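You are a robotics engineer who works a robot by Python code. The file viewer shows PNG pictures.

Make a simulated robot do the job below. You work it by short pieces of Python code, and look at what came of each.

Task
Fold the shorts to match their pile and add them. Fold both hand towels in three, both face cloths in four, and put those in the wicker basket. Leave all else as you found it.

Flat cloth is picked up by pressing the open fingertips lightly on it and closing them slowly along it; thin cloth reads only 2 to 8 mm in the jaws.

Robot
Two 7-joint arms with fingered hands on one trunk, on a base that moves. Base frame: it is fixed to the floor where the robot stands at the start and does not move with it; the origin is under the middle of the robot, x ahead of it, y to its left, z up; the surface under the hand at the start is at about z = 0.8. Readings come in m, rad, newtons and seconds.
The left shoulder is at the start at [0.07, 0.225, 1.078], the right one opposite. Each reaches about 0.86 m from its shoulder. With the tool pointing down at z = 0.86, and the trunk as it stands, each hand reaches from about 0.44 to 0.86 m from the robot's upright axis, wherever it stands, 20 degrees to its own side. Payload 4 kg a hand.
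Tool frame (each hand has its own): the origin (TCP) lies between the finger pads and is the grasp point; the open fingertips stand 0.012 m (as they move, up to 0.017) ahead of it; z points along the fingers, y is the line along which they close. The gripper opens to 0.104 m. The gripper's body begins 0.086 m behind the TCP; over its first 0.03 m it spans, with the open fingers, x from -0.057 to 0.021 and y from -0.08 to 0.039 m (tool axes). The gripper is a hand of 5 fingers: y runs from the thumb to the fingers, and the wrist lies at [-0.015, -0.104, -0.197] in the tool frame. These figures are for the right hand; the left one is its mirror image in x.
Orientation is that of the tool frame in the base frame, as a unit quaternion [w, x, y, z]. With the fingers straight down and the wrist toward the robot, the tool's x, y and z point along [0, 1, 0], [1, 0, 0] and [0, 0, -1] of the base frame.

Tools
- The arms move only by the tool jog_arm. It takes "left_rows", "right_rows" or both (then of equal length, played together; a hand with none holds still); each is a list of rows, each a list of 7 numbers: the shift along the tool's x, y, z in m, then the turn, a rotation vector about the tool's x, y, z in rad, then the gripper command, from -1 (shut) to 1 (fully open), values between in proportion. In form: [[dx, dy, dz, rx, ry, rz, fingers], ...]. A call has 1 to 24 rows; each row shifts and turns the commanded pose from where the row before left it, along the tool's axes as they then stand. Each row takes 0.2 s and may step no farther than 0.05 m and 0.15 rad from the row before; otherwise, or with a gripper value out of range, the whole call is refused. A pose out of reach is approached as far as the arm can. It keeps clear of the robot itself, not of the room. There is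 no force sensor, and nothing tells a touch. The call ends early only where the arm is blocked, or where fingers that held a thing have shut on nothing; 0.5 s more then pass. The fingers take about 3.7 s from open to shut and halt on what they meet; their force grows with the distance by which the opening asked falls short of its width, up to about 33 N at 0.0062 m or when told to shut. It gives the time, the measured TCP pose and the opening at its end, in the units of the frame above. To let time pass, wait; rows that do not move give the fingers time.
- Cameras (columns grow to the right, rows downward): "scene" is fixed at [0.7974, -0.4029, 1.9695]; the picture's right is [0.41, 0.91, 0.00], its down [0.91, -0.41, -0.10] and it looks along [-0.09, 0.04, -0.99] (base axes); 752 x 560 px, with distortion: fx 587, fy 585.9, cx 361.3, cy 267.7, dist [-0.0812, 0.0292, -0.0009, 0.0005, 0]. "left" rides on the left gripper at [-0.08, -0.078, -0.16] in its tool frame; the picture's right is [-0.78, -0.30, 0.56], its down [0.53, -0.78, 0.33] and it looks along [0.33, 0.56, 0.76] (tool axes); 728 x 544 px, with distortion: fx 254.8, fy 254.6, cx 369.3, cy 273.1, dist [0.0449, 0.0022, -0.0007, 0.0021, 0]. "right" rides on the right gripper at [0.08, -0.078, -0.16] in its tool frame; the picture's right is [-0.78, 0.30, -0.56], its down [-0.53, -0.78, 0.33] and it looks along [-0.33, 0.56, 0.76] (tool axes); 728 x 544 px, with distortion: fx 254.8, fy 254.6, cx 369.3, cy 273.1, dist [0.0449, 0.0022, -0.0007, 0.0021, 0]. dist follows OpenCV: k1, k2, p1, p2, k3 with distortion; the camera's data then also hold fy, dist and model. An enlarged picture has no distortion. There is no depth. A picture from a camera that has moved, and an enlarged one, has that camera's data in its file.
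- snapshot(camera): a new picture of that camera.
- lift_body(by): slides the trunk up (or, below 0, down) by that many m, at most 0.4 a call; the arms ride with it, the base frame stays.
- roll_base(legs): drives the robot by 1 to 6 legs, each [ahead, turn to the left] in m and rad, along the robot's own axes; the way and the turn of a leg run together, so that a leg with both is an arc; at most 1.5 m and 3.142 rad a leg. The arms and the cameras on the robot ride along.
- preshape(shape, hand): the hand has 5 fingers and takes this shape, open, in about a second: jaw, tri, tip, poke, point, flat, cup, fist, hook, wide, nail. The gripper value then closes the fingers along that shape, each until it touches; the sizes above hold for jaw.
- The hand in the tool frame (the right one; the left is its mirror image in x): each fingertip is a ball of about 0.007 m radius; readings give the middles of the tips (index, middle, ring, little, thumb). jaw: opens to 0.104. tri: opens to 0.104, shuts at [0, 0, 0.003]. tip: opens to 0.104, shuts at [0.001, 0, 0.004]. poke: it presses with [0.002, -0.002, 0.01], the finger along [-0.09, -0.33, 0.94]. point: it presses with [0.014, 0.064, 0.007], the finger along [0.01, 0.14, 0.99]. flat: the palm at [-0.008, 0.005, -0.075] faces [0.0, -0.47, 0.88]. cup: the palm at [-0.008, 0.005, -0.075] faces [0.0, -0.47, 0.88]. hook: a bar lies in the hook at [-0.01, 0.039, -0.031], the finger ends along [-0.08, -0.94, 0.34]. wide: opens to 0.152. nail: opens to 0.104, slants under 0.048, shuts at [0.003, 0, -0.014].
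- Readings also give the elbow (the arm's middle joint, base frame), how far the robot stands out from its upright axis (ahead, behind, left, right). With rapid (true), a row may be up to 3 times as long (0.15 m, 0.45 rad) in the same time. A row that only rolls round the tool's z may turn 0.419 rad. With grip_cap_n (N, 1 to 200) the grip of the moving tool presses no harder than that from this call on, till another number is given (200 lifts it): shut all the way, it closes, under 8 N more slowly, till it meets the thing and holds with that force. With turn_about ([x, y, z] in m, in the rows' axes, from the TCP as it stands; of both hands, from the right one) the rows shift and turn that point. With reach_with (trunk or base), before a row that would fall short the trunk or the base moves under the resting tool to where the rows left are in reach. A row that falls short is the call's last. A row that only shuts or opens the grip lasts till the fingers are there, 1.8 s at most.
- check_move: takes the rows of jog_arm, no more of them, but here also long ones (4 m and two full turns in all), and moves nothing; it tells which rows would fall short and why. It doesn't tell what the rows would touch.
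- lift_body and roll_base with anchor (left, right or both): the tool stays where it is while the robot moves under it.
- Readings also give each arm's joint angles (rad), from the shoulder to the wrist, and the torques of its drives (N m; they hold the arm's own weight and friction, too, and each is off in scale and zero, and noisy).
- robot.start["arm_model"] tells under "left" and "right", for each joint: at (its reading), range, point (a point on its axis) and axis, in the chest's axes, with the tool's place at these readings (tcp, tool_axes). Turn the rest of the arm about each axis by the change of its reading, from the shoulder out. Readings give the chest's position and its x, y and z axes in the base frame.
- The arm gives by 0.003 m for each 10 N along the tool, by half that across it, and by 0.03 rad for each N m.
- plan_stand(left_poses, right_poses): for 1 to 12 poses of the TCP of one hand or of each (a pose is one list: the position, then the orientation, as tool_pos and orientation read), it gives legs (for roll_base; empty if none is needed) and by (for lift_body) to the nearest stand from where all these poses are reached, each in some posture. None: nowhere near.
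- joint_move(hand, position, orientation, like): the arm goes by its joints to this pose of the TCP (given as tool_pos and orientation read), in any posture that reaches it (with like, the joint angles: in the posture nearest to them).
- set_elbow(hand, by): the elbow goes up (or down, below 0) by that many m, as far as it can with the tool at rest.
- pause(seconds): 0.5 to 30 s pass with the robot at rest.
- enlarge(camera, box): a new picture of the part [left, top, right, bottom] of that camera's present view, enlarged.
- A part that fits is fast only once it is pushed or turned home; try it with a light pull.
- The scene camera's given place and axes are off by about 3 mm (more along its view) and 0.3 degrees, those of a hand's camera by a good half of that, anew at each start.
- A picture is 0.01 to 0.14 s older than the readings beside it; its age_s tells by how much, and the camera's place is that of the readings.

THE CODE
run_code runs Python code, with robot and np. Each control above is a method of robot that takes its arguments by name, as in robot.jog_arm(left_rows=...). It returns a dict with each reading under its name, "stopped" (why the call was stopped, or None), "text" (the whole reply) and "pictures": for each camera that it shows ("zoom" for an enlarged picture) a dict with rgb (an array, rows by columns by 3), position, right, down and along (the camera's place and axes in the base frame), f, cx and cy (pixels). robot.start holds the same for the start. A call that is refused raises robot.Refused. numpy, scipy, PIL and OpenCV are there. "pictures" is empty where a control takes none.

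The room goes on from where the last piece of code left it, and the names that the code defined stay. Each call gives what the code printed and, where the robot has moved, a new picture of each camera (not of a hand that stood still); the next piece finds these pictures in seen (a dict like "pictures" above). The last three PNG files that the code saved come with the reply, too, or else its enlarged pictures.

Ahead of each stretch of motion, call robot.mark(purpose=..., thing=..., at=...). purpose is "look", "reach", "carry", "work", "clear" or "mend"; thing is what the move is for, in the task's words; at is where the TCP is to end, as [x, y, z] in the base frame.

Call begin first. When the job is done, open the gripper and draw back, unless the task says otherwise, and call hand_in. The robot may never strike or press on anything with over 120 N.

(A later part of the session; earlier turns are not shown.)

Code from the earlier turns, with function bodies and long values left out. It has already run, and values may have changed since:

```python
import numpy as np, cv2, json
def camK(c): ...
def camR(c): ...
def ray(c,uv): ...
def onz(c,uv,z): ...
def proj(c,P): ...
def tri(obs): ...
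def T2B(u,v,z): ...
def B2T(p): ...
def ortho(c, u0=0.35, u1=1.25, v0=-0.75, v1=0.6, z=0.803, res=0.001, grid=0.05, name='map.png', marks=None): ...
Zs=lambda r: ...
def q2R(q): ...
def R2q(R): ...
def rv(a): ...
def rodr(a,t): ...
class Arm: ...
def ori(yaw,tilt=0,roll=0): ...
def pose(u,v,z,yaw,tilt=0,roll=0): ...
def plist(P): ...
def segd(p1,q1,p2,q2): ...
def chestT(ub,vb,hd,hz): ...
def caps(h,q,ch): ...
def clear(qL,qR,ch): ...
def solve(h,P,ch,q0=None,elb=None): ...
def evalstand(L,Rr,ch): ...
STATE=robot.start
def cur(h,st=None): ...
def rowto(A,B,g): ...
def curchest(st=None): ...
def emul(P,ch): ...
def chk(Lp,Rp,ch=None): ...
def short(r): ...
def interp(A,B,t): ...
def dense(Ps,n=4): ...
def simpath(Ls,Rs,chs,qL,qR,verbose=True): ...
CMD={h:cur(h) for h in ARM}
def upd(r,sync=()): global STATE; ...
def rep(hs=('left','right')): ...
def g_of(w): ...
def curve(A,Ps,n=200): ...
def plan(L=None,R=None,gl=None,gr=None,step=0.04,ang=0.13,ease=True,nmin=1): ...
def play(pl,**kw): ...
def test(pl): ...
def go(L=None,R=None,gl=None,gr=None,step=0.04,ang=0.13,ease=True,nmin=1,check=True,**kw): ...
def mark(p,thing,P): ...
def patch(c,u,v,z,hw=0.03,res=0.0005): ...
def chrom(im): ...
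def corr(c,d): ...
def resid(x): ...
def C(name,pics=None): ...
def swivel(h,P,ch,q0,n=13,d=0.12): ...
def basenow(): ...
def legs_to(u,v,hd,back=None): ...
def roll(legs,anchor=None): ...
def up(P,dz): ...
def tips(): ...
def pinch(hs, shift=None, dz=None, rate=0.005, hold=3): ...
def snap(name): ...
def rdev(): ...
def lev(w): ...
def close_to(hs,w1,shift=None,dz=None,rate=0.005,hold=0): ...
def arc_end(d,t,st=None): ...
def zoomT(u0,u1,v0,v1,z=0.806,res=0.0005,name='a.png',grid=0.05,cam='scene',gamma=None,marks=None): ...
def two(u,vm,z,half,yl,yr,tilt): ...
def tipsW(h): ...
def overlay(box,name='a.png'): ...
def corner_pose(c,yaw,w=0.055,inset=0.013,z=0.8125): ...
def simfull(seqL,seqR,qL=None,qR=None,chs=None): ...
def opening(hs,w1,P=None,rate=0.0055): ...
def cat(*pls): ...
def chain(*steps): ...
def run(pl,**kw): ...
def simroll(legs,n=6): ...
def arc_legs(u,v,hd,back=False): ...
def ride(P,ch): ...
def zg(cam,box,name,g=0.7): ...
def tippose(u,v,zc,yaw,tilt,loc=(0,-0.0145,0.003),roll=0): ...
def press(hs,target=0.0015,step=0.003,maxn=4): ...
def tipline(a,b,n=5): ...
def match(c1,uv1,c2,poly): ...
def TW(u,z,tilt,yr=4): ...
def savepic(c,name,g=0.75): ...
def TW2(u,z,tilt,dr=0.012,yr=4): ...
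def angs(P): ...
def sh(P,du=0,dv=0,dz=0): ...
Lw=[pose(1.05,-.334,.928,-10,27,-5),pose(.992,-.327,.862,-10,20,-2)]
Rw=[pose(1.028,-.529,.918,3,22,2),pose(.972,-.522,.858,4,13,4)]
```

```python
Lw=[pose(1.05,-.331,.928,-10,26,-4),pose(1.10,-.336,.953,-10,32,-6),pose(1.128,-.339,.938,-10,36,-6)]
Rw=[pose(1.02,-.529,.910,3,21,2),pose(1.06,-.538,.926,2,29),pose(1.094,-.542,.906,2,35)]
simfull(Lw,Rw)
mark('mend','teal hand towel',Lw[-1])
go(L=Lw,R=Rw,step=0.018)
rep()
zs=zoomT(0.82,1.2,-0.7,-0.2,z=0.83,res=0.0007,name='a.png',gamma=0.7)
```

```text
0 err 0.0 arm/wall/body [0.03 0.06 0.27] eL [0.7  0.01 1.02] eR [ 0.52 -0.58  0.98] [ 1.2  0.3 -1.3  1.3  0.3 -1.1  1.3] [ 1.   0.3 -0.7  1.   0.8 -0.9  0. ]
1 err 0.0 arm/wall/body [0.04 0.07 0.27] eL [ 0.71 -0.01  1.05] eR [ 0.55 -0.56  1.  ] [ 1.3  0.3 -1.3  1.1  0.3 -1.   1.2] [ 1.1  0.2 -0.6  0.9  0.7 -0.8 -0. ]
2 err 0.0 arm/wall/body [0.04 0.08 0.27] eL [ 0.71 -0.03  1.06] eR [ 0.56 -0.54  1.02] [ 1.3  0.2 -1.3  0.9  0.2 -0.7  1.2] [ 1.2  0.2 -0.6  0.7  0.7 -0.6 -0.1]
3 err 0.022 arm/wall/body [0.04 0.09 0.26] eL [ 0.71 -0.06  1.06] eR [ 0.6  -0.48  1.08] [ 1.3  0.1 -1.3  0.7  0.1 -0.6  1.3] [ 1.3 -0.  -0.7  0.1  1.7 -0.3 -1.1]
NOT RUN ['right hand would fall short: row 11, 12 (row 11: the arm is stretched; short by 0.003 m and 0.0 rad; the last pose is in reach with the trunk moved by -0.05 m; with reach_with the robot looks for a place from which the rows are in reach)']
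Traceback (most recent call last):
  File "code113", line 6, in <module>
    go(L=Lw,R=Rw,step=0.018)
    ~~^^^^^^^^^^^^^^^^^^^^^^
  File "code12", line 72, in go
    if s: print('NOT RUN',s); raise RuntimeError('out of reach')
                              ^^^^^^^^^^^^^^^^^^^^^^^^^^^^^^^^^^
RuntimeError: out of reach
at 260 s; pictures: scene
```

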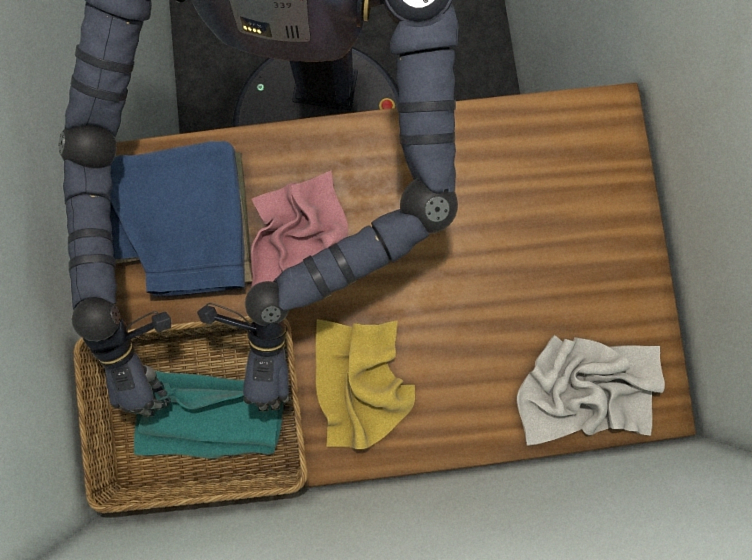

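```python
for t,y,r in((35,2,0),(40,2,0),(45,2,0),(40,-4,0),(40,-4,-3),(42,-8,0)):
    Rw[-1]=pose(1.09,-.540,.908,y,t,r); print(t,y,r,test(plan(Lw,Rw,step=0.018)))
    qq=simpath([CMD['left']]+Lw,[CMD['right']]+Rw,[curchest()]*4,np.array(STATE['left_joint angles']),np.array(STATE['right_joint angles']),verbose=False); print(qq[1].round(2),np.round(clear(*qq,curchest()),3))
```

```text
35 2 0 ['right hand would fall short: row 12 (row 12: the arm is stretched; short by 0.005 m and 0.017 rad; the last pose is in reach with the trunk moved by -0.05 m; with reach_with the robot looks for a place from which the rows are in reach)']
[ 1.3  -0.01 -0.48  0.16  1.3  -0.28 -0.89] [0.052 0.087 0.264]
40 2 0 []
[ 1.2   0.05 -0.58  0.34  1.38 -0.21 -0.85] [0.059 0.087 0.263]
45 2 0 []
[ 1.14  0.06 -0.51  0.39  1.75 -0.17 -1.28] [0.068 0.087 0.258]
40 -4 0 []
[ 1.15  0.05 -0.59  0.47  0.5  -0.19  0.05] [0.043 0.098 0.258]
40 -4 -3 []
[ 1.13  0.03 -0.52  0.49  0.21 -0.22  0.24] [0.037 0.102 0.253]
42 -8 0 []
[ 1.09  0.01 -0.41  0.52  0.01 -0.2   0.37] [0.036 0.103 0.247]
at 260 s; pictures: scene
```

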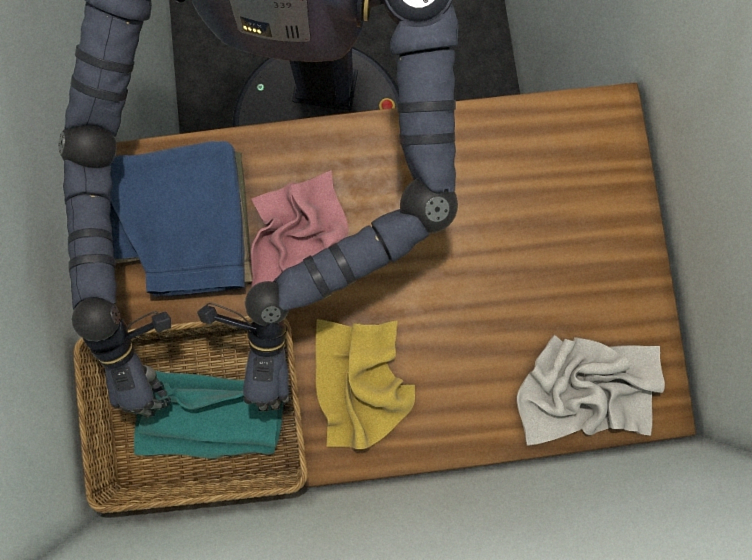

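```python
Rw=[pose(1.02,-.529,.910,1,22,2),pose(1.06,-.538,.926,-2,31),pose(1.092,-.541,.907,-4,38)]
go(L=Lw,R=Rw,step=0.018)
rep()
zs=zoomT(0.82,1.2,-0.7,-0.2,z=0.83,res=0.0007,name='a.png',gamma=0.7)
```

```text
left T [ 1.1266 -0.3447  0.9379] dev [-1.4 -5.7 -0.1] 0.012 w 0.0 elb [ 0.7  -0.07  1.06] q [ 1.31  0.07 -1.25  0.6   0.11 -0.55  1.24]
right T [ 1.0929 -0.5369  0.9089] dev [0.9 4.1 1.9] 0.007 w 0.0 elb [ 0.58 -0.5   1.04] q [ 1.23  0.02 -0.68  0.32  0.75 -0.18 -0.1 ]
base [ 0.27 -0.19] -15.0 chest 1.139 t 263.1
at 263 s; pictures: scene, right, left, a.png
```

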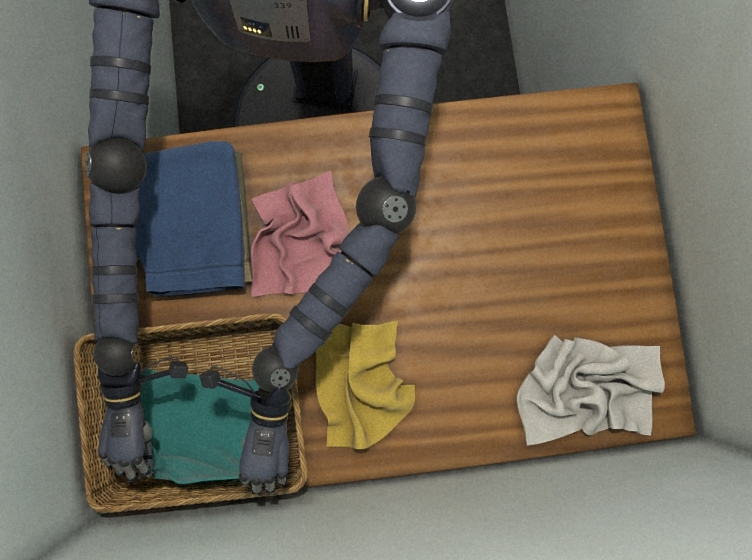

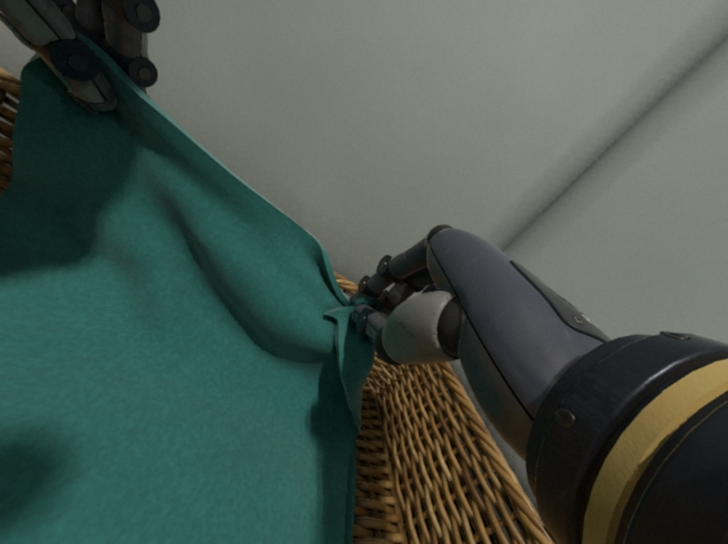

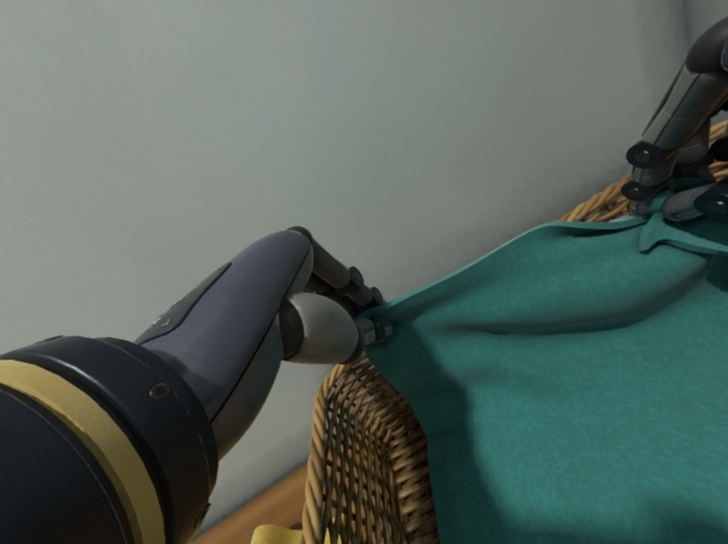

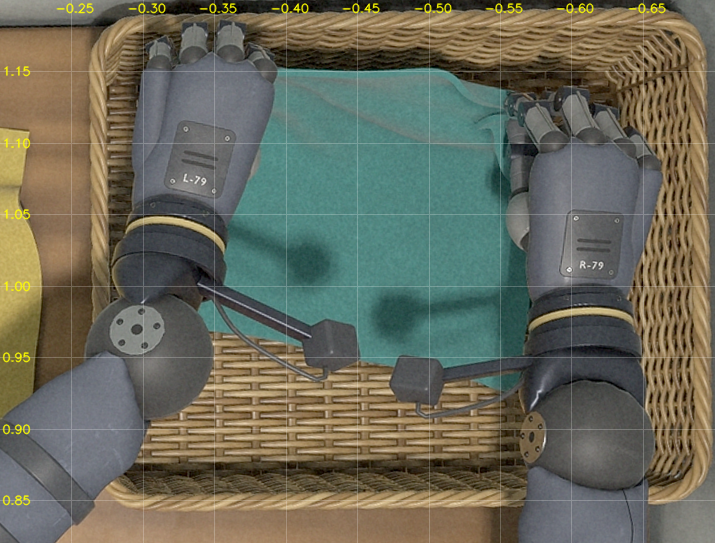

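```python
Lw=[pose(1.062,-.333,.912,-10,28,-4),pose(1.0,-.327,.858,-10,22,-2)]
Rw=[pose(1.04,-.531,.890,0,28,2),pose(.988,-.524,.855,3,20,4)]
simfull(Lw,Rw)
mark('work','teal hand towel',Lw[-1])
go(L=Lw,R=Rw,step=0.016)
rep()
zs=zoomT(0.82,1.2,-0.7,-0.2,z=0.83,res=0.0007,name='a.png',gamma=0.7)
```

```text
0 err 0.0 arm/wall/body [0.04 0.1  0.26] eL [ 0.71 -0.06  1.06] eR [ 0.58 -0.51  1.03] [ 1.3  0.1 -1.2  0.7  0.1 -0.6  1.3] [ 1.2  0.  -0.7  0.4  0.6 -0.2  0. ]
1 err 0.0 arm/wall/body [0.04 0.09 0.26] eL [ 0.71 -0.02  1.04] eR [ 0.55 -0.55  0.99] [ 1.2  0.2 -1.3  1.   0.2 -0.9  1.2] [ 1.1  0.2 -0.6  0.8  0.6 -0.6  0.1]
2 err 0.0 arm/wall/body [0.03 0.06 0.26] eL [0.7  0.   1.01] eR [ 0.52 -0.58  0.97] [ 1.1  0.3 -1.3  1.3  0.2 -1.1  1.3] [ 1.   0.3 -0.7  1.   0.7 -0.7  0. ]
left T [ 1.0001 -0.3303  0.8575] dev [ 0.1 -3.3 -0.5] 0.007 w 0.0 elb [ 0.7  -0.    1.01] q [ 1.13  0.27 -1.29  1.23  0.18 -1.04  1.26]
right T [ 0.989  -0.5226  0.8555] dev [1.  1.4 0.5] 0.007 w 0.0 elb [ 0.52 -0.58  0.97] q [ 0.97  0.3  -0.7   0.99  0.75 -0.71  0.06]
base [ 0.27 -0.19] -15.0 chest 1.141 t 265.7
at 266 s; pictures: scene, right, left, a.png
```

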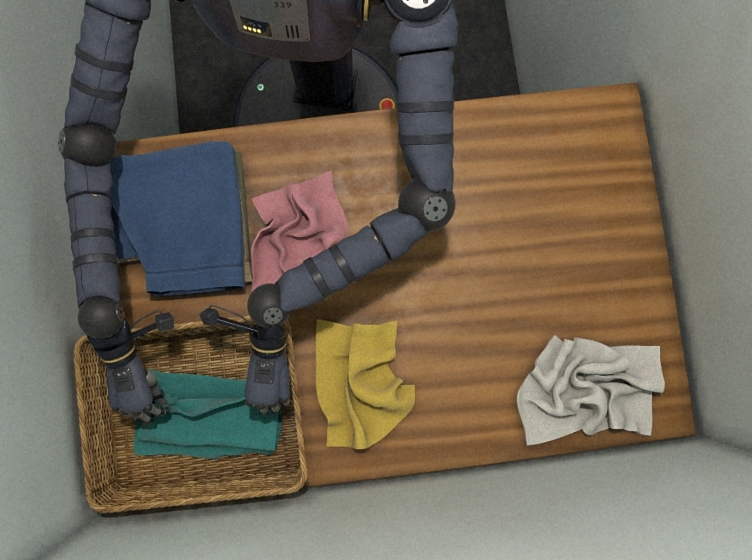

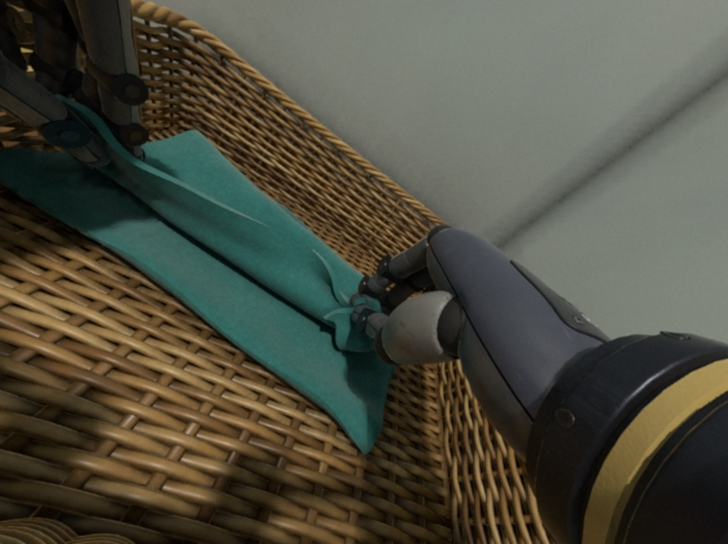

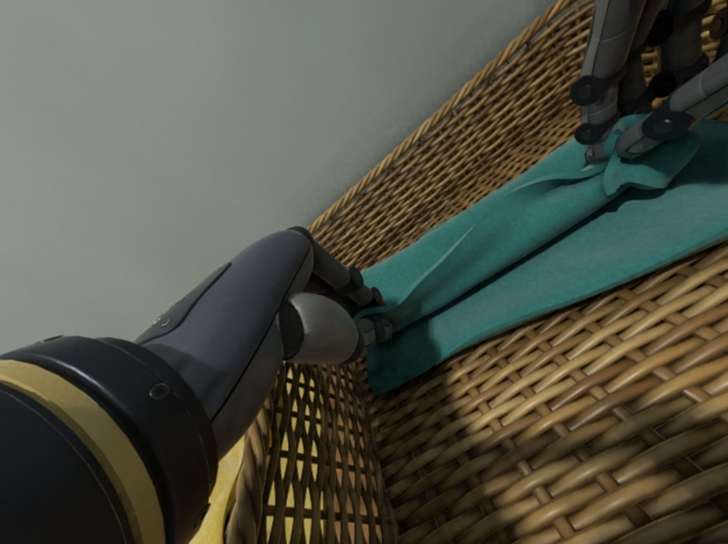

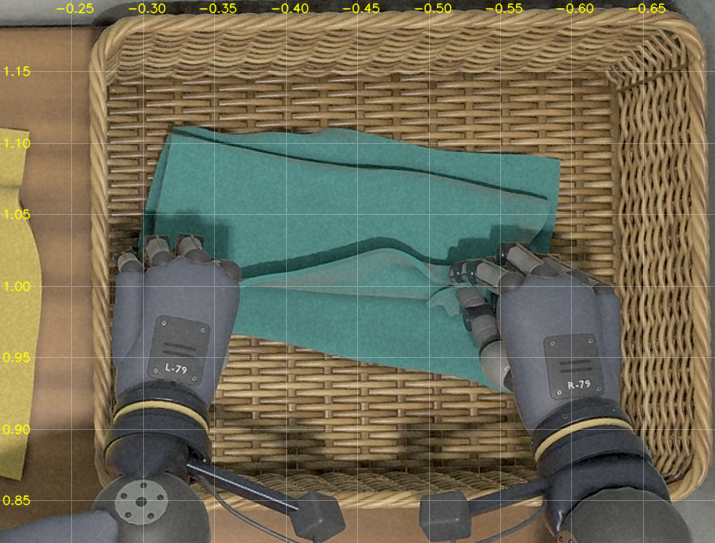

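```python
Lw=[pose(.975,-.325,.853,-10,17,-1)]
Rw=[pose(.956,-.523,.853,3,12,4)]
simfull(Lw,Rw)
go(L=Lw,R=Rw,step=0.012)
rep()
zs=zoomT(0.82,1.2,-0.7,-0.2,z=0.83,res=0.0007,name='a.png',gamma=0.7)
```

```text
0 err 0.0 arm/wall/body [0.04 0.06 0.27] eL [0.7  0.   1.01] eR [ 0.52 -0.58  0.97] [ 1.1  0.3 -1.3  1.2  0.2 -1.1  1.3] [ 1.   0.3 -0.7  1.   0.7 -0.7  0.1]
1 err 0.0 arm/wall/body [0.03 0.05 0.27] eL [0.7  0.01 1.01] eR [ 0.51 -0.59  0.97] [ 1.1  0.3 -1.3  1.3  0.3 -1.2  1.2] [ 1.   0.4 -0.7  1.1  0.8 -0.9  0.1]
left T [ 0.9748 -0.3279  0.8531] dev [-0.2 -2.9  0.1] 0.008 w 0.0 elb [0.7  0.   1.01] q [ 1.15  0.28 -1.3   1.3   0.28 -1.14  1.23]
right T [ 0.9567 -0.5217  0.8535] dev [0.7 1.3 0.5] 0.003 w 0.0 elb [ 0.51 -0.59  0.98] q [ 0.97  0.34 -0.72  1.09  0.75 -0.91  0.13]
base [ 0.27 -0.19] -15.0 chest 1.14 t 266.9
at 267 s; pictures: scene, right, left, a.png
```

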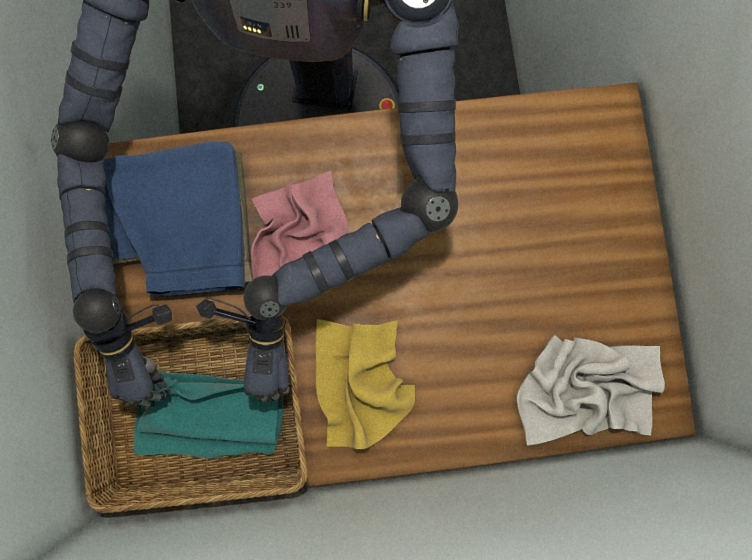

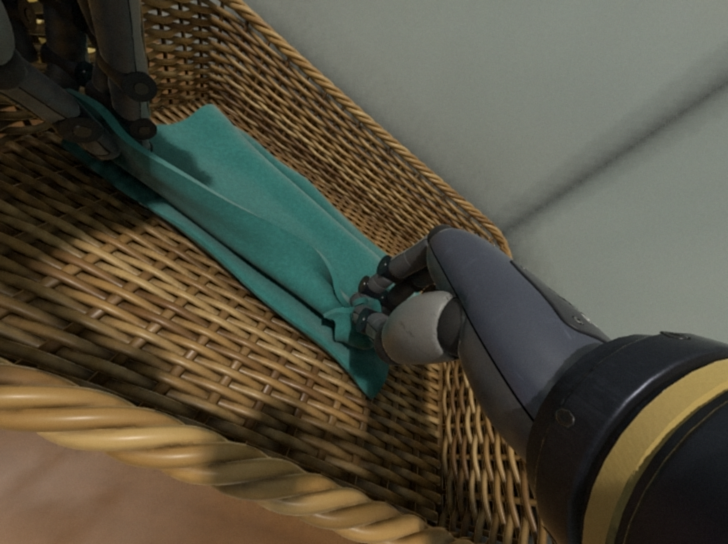

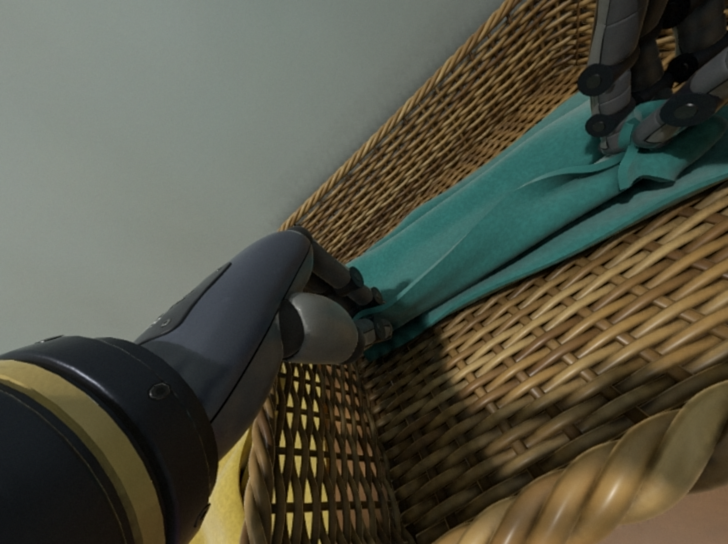

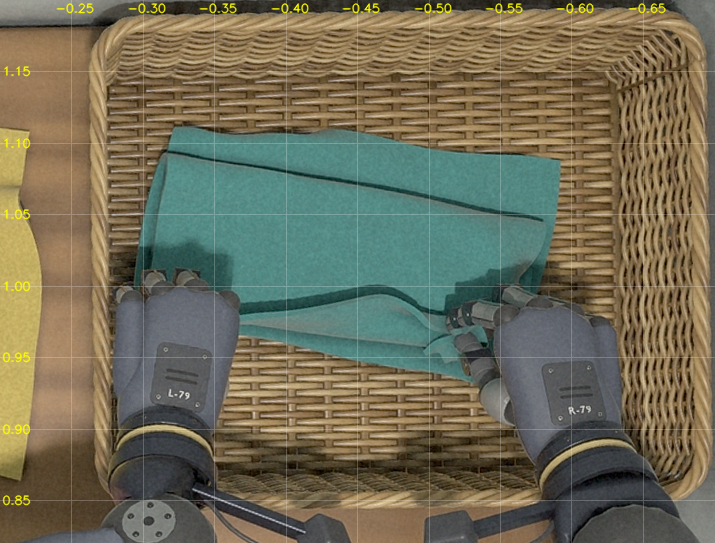

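```python
Lw=[pose(.995,-.327,.868,-10,20,-2),pose(1.014,-.329,.856,-10,25,-2)]
Rw=[pose(.979,-.525,.866,3,17,4),pose(1.002,-.527,.855,3,23,4)]
mark('mend','teal hand towel',Lw[-1])
go(L=Lw,R=Rw,step=0.012)
rep()
zs=zoomT(0.82,1.2,-0.7,-0.2,z=0.83,res=0.0007,name='a.png',gamma=0.7)
```

```text
left T [ 1.0142 -0.3322  0.8563] dev [ 0.2 -3.2  0.3] 0.003 w 0.0 elb [ 0.7  -0.01  1.01] q [ 1.14  0.25 -1.3   1.17  0.13 -1.    1.29]
right T [ 1.0023 -0.5256  0.8558] dev [0.3 1.4 0.8] 0.002 w 0.0 elb [ 0.52 -0.57  0.98] q [ 0.98  0.28 -0.69  0.93  0.78 -0.64 -0.  ]
base [ 0.27 -0.19] -15.0 chest 1.14 t 268.5
at 268 s; pictures: scene, right, left, a.png
```

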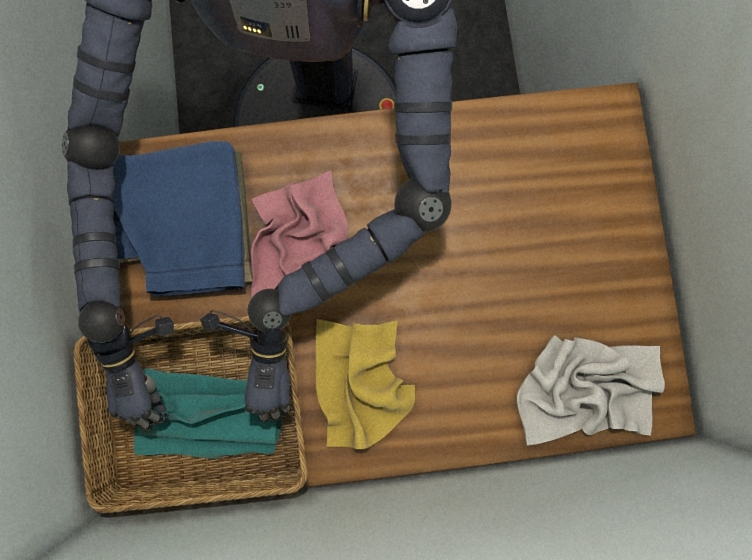

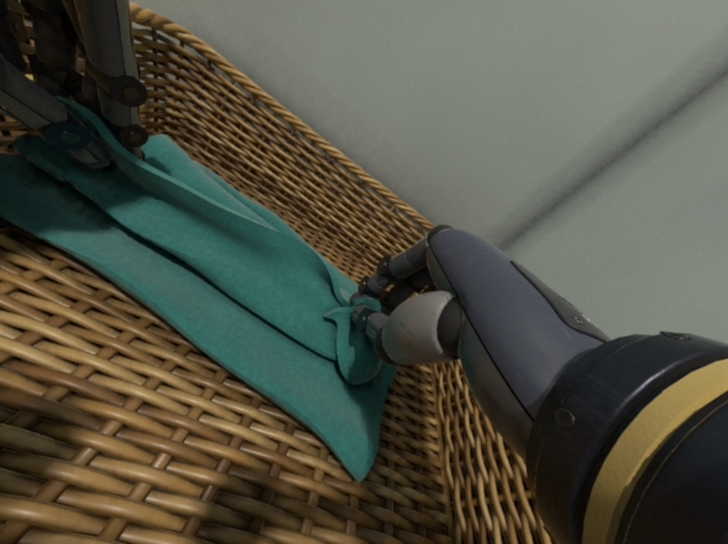

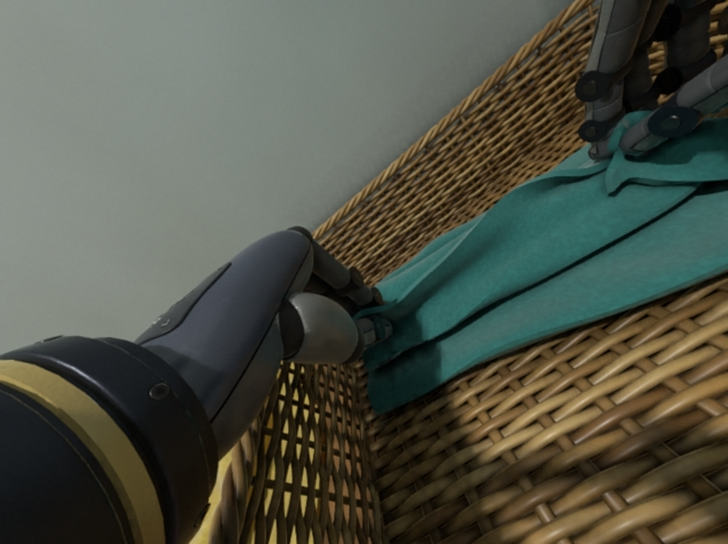

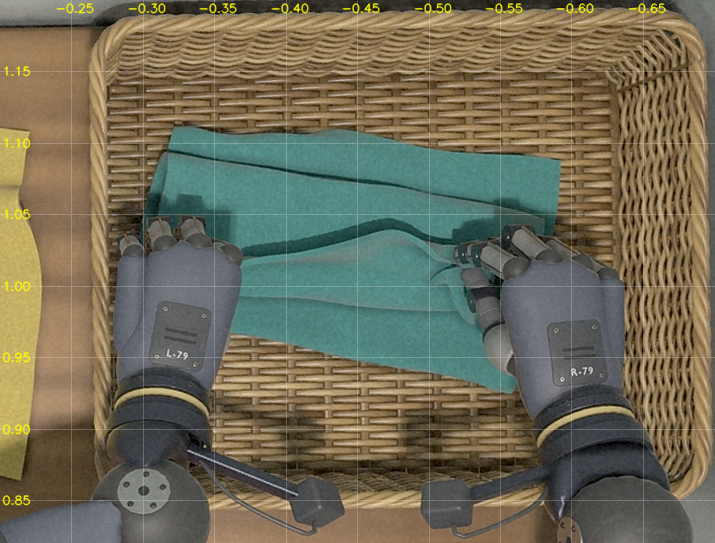

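```python
Lw=[pose(1.045,-.331,.925,-10,26,-4),pose(1.10,-.336,.952,-10,32,-6),pose(1.126,-.339,.938,-10,36,-6)]
Rw=[pose(1.02,-.528,.905,1,23,2),pose(1.06,-.535,.924,-2,31),pose(1.092,-.538,.907,-4,38)]
Lw2=[pose(1.066,-.333,.910,-10,30,-4),pose(1.008,-.328,.856,-10,25,-2)]
Rw2=[pose(1.046,-.531,.886,0,30,2),pose(1.003,-.526,.853,3,24,4)]
mark('mend','teal hand towel',Lw2[-1])
pl=chain(lambda:plan(Lw,Rw,step=0.02),lambda:plan(Lw2,Rw2,step=0.016))
run(pl)
rep()
zs=zoomT(0.82,1.2,-0.7,-0.2,z=0.83,res=0.0007,name='a.png',gamma=0.7)
```

```text
left T [ 1.0081 -0.3311  0.8556] dev [ 0.1 -3.1 -0.4] 0.006 w 0.0 elb [ 0.69 -0.    1.  ] q [ 1.12  0.26 -1.29  1.21  0.11 -1.02  1.3 ]
right T [ 1.0032 -0.5245  0.854 ] dev [0.2 1.5 1. ] 0.002 w 0.0 elb [ 0.52 -0.58  0.98] q [ 0.99  0.3  -0.74  0.93  0.79 -0.6   0.04]
base [ 0.27 -0.19] -15.0 chest 1.139 t 273.1
at 273 s; pictures: scene, left, a.png
```

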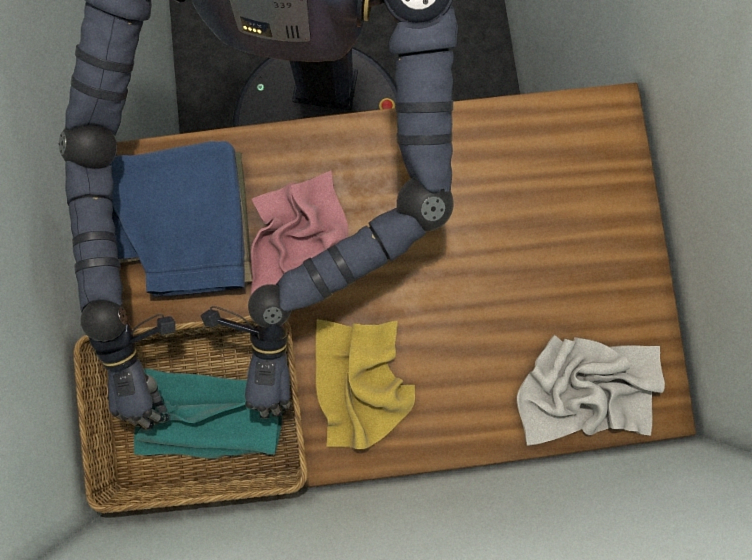

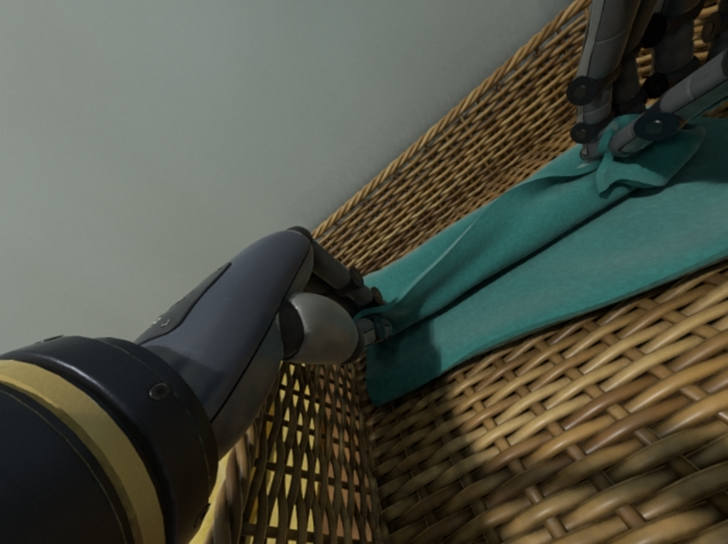

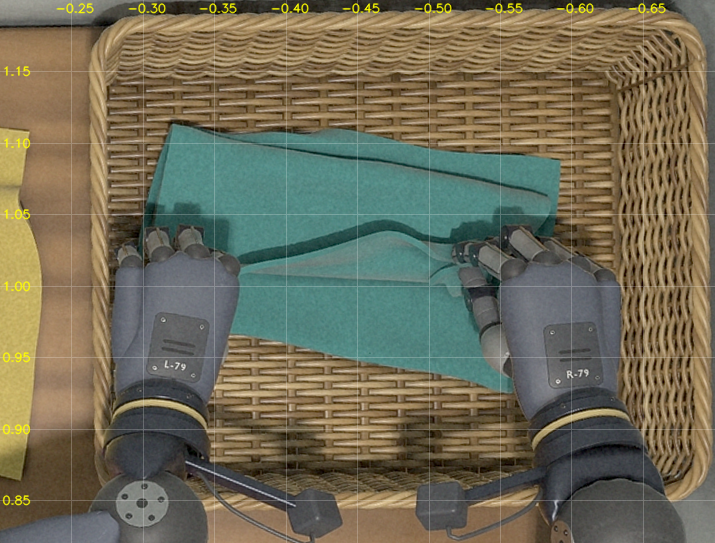

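```python
hs=('left','right')
mark('clear','teal hand towel',pose(.97,-.328,.97,0))
p1={h:sh(CMD[h],-0.006) for h in hs}
p2={'left':pose(.968,-.328,.852,-10,15,-2),'right':pose(.962,-.524,.852,3,13,4)}
pl=chain(lambda:opening(hs,0.024,p1),lambda:opening(hs,0.05,p2),lambda:plan([pose(.965,-.33,.90,-10,15,-2),pose(.98,-.325,.99,-10,18,-4)],[pose(.96,-.52,.90,3,13,4),pose(.98,-.52,.99,2,16,3)],step=0.03))
run(pl)
rep()
zs=zoomT(0.82,1.2,-0.7,-0.2,z=0.825,res=0.0007,name='a.png',gamma=0.7)
```

```text
left T [ 0.98   -0.3274  0.9899] dev [-0.  -2.4 -0.1] 0.005 w 0.0488 elb [0.72 0.01 1.07] q [ 1.32  0.31 -1.17  1.39  0.46 -1.29  1.1 ]
right T [ 0.9798 -0.5187  0.9906] dev [-0.2  1.3  0.6] 0.006 w 0.0476 elb [ 0.54 -0.59  1.04] q [ 1.2   0.33 -0.72  1.11  0.77 -1.07  0.19]
base [ 0.27 -0.19] -15.0 chest 1.14 t 276.8
at 277 s; pictures: scene, right, left, a.png
```

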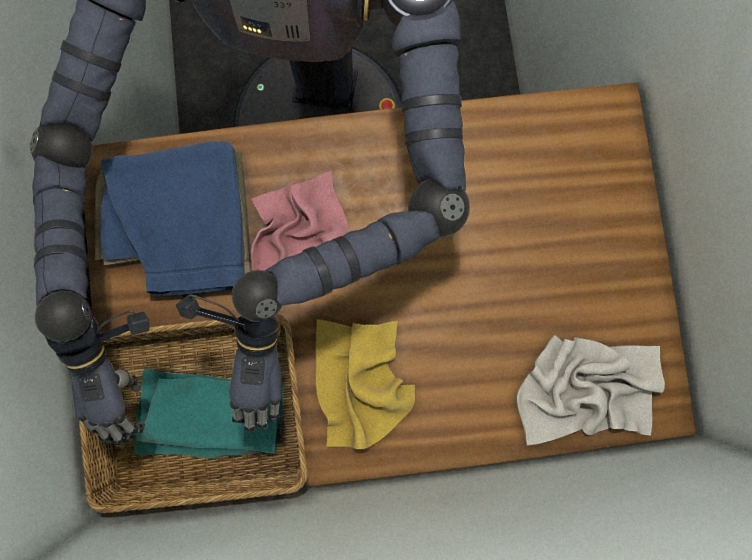

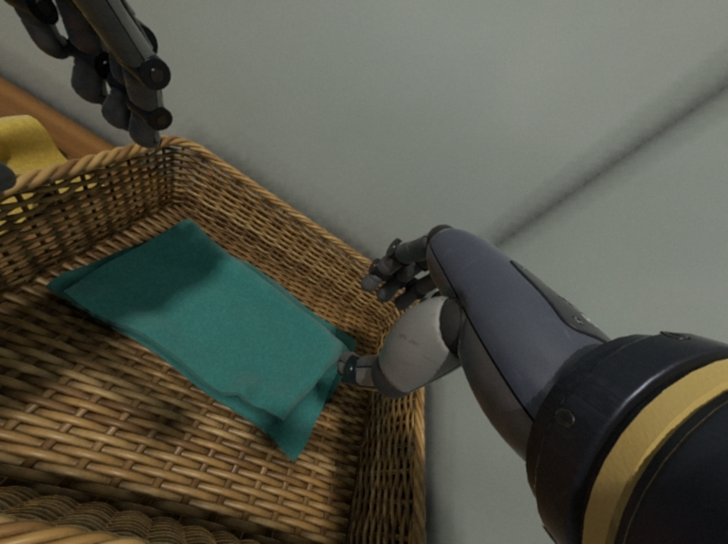

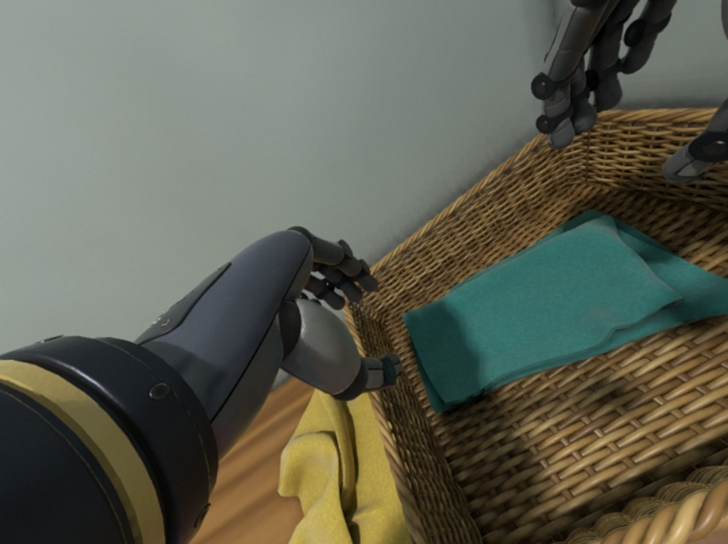

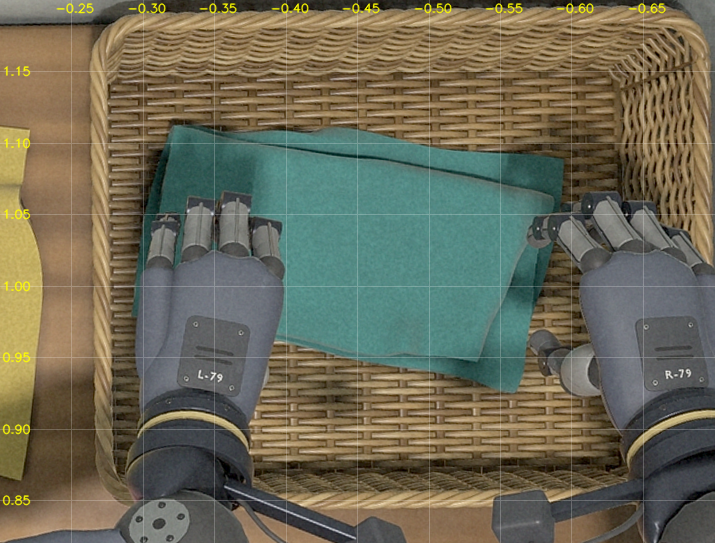

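```python
zr=zg('right',[30,200,380,470],'b.png',0.6)
zl=zg('left',[390,190,728,430],'c.png',0.6)
zs=zg('scene',[120,355,295,470],'a.png',0.6)
```

```text
at 277 s; pictures: b.png, c.png, a.png
```

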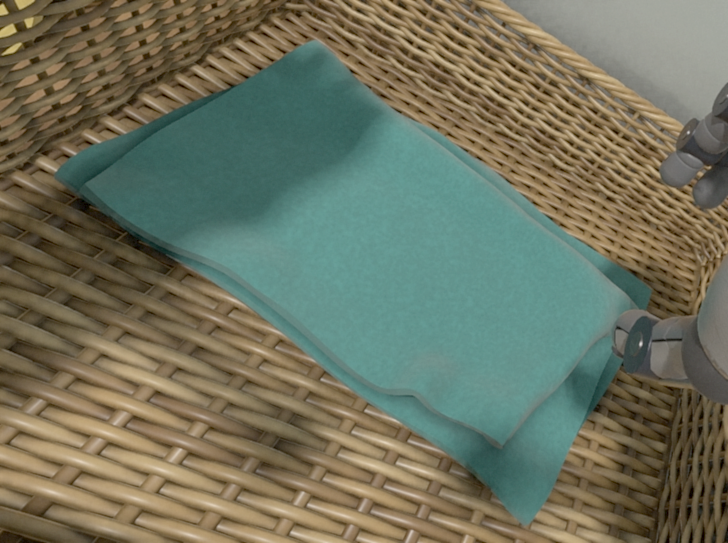

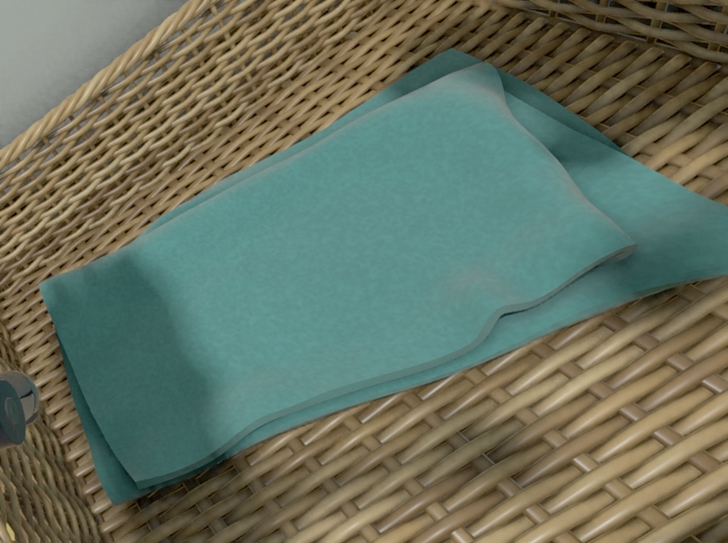

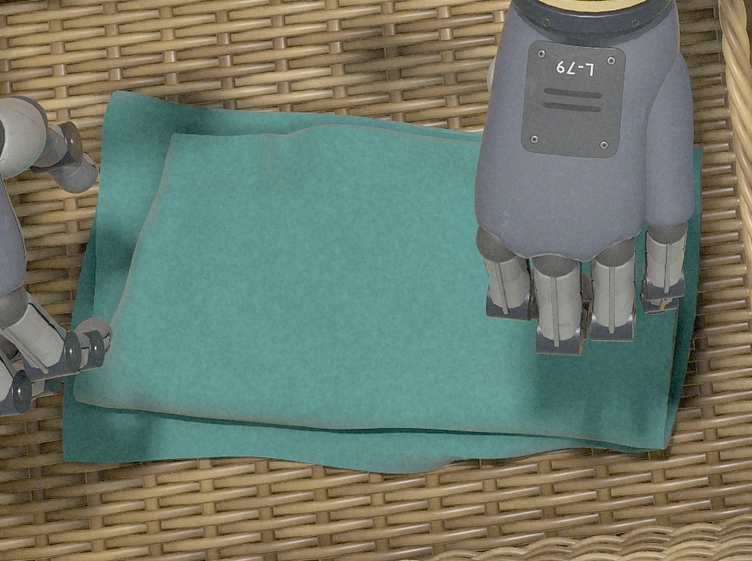

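```python
for nm,a,b in(('hemL',(86,184),(136,484)),('hemR',(502,446),(637,245)),('pucker',(412,396),(500,308)),('nearL',(55,176),(110,503)),('farL',(316,40),(41,285))):
    p,e=tri([(zr,a),(zl,b)]); print(nm,B2T(p).round(3),e)
print('nearR',B2T(tri([(zr,(527,526)),(zs,(112,91))])[0]).round(3),'farfoldR',B2T(tri([(zl,(492,64)),(zs,(75,398))])[0]).round(3),'botR',B2T(tri([(zl,(450,49)),(zs,(63,459))])[0]).round(3))
zs=zoomT(0.75,1.2,-0.05,0.52,z=0.81,res=0.0007,name='a.png',gamma=1.0)
zs2=zoomT(0.5,1.2,-0.4,0.05,z=0.806,res=0.0008,name='b.png',gamma=0.8)
```

```text
hemL [ 0.977 -0.31   0.825] [0.001, 0.001]
hemR [ 0.945 -0.53   0.837] [0.0009, 0.0009]
pucker [ 0.95  -0.479  0.84 ] [0.0004, 0.0004]
nearL [ 0.984 -0.288  0.803] [0.0004, 0.0004]
farL [ 1.108 -0.319  0.837] [0.0008, 0.0008]
nearR [ 0.926 -0.567  0.808] farfoldR [ 1.061 -0.592  0.819] botR [ 1.091 -0.6    0.812]
at 277 s; pictures: a.png, b.png
```

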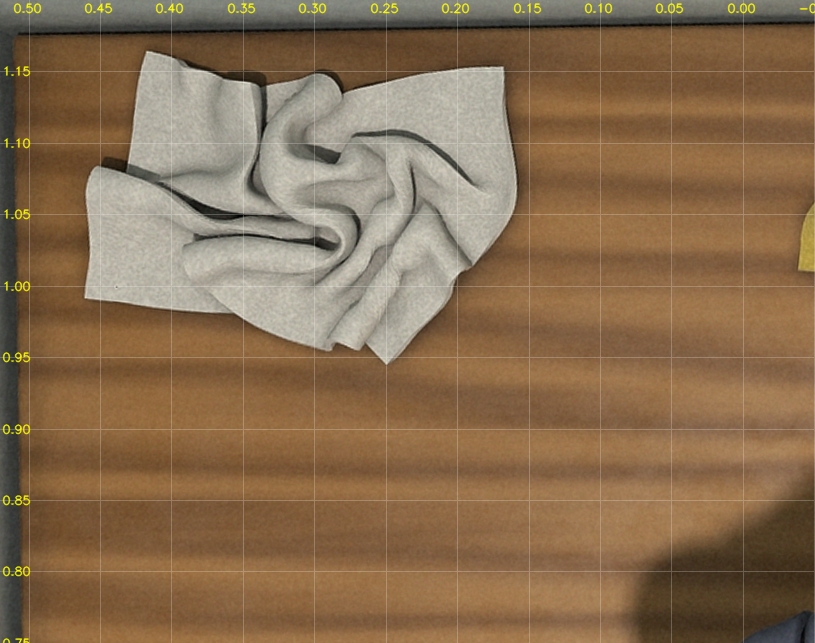

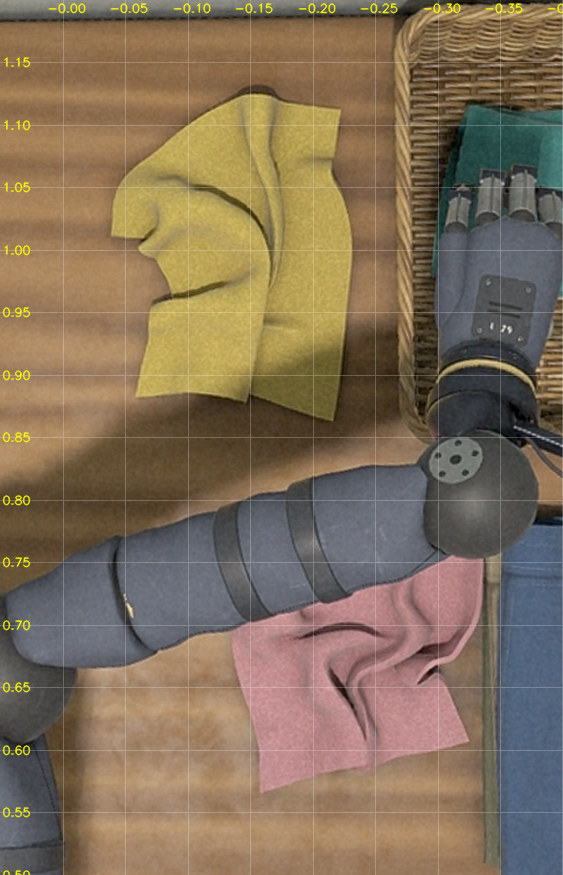

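```python
def tipsof(P,w,h='right'):
    m=1 if h=='right' else -1
    L={'thumb':(0,-(w/2+0.008),0.003),'index':(m*0.006,w/2+0.007,0.004),'mid':(-m*0.011,w/2+0.007,0.004),'ring':(-m*0.028,w/2+0.008,0.0),'cam':(m*0.08,-0.078,-0.16),'wrist':(-m*0.015,-0.104,-0.197)}
    return {k:B2T(P[0]+P[1]@np.array(v)).round(3).tolist() for k,v in L.items()}
for yaw,tl,rl in((60,12,-20),(60,12,-12),(55,12,-25),(65,12,-25)):
    Pq=tippose(.954,-.551,.8255,yaw,tl,loc=(0,-0.023,0.003),roll=rl)
    print(yaw,tl,rl,tipsof(Pq,0.03),test(plan(None,[up(Pq,0.07),Pq])))
    simfull([CMD['left']]*2,[up(Pq,0.07),Pq])
```

```text
60 12 -20 {'thumb': [0.954, -0.551, 0.826], 'index': [0.972, -0.51, 0.832], 'mid': [0.985, -0.519, 0.838], 'ring': [0.997, -0.527, 0.847], 'cam': [0.801, -0.555, 0.937], 'wrist': [0.847, -0.627, 0.998]} []
0 err 0.0 arm/wall/body [0.03 0.04 0.3 ] eL [0.72 0.01 1.07] eR [ 0.54 -0.6   1.04] [ 1.3  0.3 -1.2  1.4  0.5 -1.3  1.1] [ 1.2  0.3 -0.7  1.1  0.8 -1.1  0.2]
1 err 0.0 arm/wall/body [0.06 0.02 0.29] eL [0.72 0.01 1.07] eR [ 0.54 -0.59  1.03] [ 1.3  0.3 -1.2  1.4  0.5 -1.3  1.1] [ 1.2  0.3 -0.7  0.8  1.4 -1.1 -1.3]
2 err 0.0 arm/wall/body [0.16 0.02 0.28] eL [0.72 0.01 1.07] eR [ 0.54 -0.58  1.01] [ 1.3  0.3 -1.2  1.4  0.5 -1.3  1.1] [ 1.1  0.3 -0.7  0.6  1.5 -1.  -1.5]
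60 12 -12 {'thumb': [0.954, -0.551, 0.826], 'index': [0.971, -0.51, 0.833], 'mid': [0.985, -0.519, 0.836], 'ring': [0.999, -0.527, 0.844], 'cam': [0.815, -0.567, 0.954], 'wrist': [0.87, -0.642, 1.003]} ['right hand would fall short: row 11 (row 11: the arm is stretched; short by 0.019 m and 0.0 rad; the last pose is in reach with the trunk moved by -0.05 m; with reach_with the robot looks for a place from which the rows are in reach)']
0 err 0.0 arm/wall/body [0.03 0.04 0.3 ] eL [0.72 0.01 1.07] eR [ 0.54 -0.6   1.04] [ 1.3  0.3 -1.2  1.4  0.5 -1.3  1.1] [ 1.2  0.3 -0.7  1.1  0.8 -1.1  0.2]
1 err 0.0 arm/wall/body [0.06 0.01 0.29] eL [0.72 0.01 1.07] eR [ 0.57 -0.57  1.07] [ 1.3  0.3 -1.2  1.4  0.5 -1.3  1.1] [ 1.3  0.2 -0.7  0.4  1.5 -1.2 -1.4]
2 err 0.109 arm/wall/body [0.11 0.01 0.27] eL [0.72 0.01 1.07] eR [ 0.6  -0.51  1.1 ] [ 1.3  0.3 -1.2  1.4  0.5 -1.3  1.1] [ 1.4  0.  -0.6  0.1  1.6 -1.1 -1.8]
55 12 -25 {'thumb': [0.954, -0.551, 0.826], 'index': [0.976, -0.511, 0.831], 'mid': [0.987, -0.522, 0.839], 'ring': [0.998, -0.53, 0.849], 'cam': [0.794, -0.533, 0.925], 'wrist': [0.828, -0.607, 0.992]} []
0 err 0.0 arm/wall/body [0.03 0.04 0.3 ] eL [0.72 0.01 1.07] eR [ 0.54 -0.6   1.04] [ 1.3  0.3 -1.2  1.4  0.5 -1.3  1.1] [ 1.2  0.3 -0.7  1.1  0.8 -1.1  0.2]
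1 err 0.0 arm/wall/body [0.05 0.03 0.29] eL [0.72 0.01 1.07] eR [ 0.52 -0.61  1.01] [ 1.3  0.3 -1.2  1.4  0.5 -1.3  1.1] [ 1.1  0.4 -0.8  1.   1.3 -0.9 -1.1]
2 err 0.0 arm/wall/body [0.15 0.03 0.28] eL [0.72 0.01 1.07] eR [ 0.52 -0.6   0.99] [ 1.3  0.3 -1.2  1.4  0.5 -1.3  1.1] [ 1.   0.4 -0.8  0.9  1.4 -0.8 -1.3]
65 12 -25 {'thumb': [0.954, -0.551, 0.826], 'index': [0.968, -0.508, 0.831], 'mid': [0.982, -0.516, 0.839], 'ring': [0.994, -0.523, 0.849], 'cam': [0.793, -0.561, 0.925], 'wrist': [0.84, -0.628, 0.992]} []
0 err 0.0 arm/wall/body [0.03 0.04 0.3 ] eL [0.72 0.01 1.07] eR [ 0.54 -0.6   1.04] [ 1.3  0.3 -1.2  1.4  0.5 -1.3  1.1] [ 1.2  0.3 -0.7  1.1  0.8 -1.1  0.2]
1 err 0.0 arm/wall/body [0.06 0.02 0.29] eL [0.72 0.01 1.07] eR [ 0.53 -0.6   1.02] [ 1.3  0.3 -1.2  1.4  0.5 -1.3  1.1] [ 1.1  0.4 -0.7  0.8  1.5 -1.1 -1.4]
2 err 0.0 arm/wall/body [0.15 0.02 0.28] eL [0.72 0.01 1.07] eR [ 0.53 -0.58  1.  ] [ 1.3  0.3 -1.2  1.4  0.5 -1.3  1.1] [ 1.1  0.3 -0.7  0.7  1.5 -1.  -1.6]
at 277 s; pictures: scene
```

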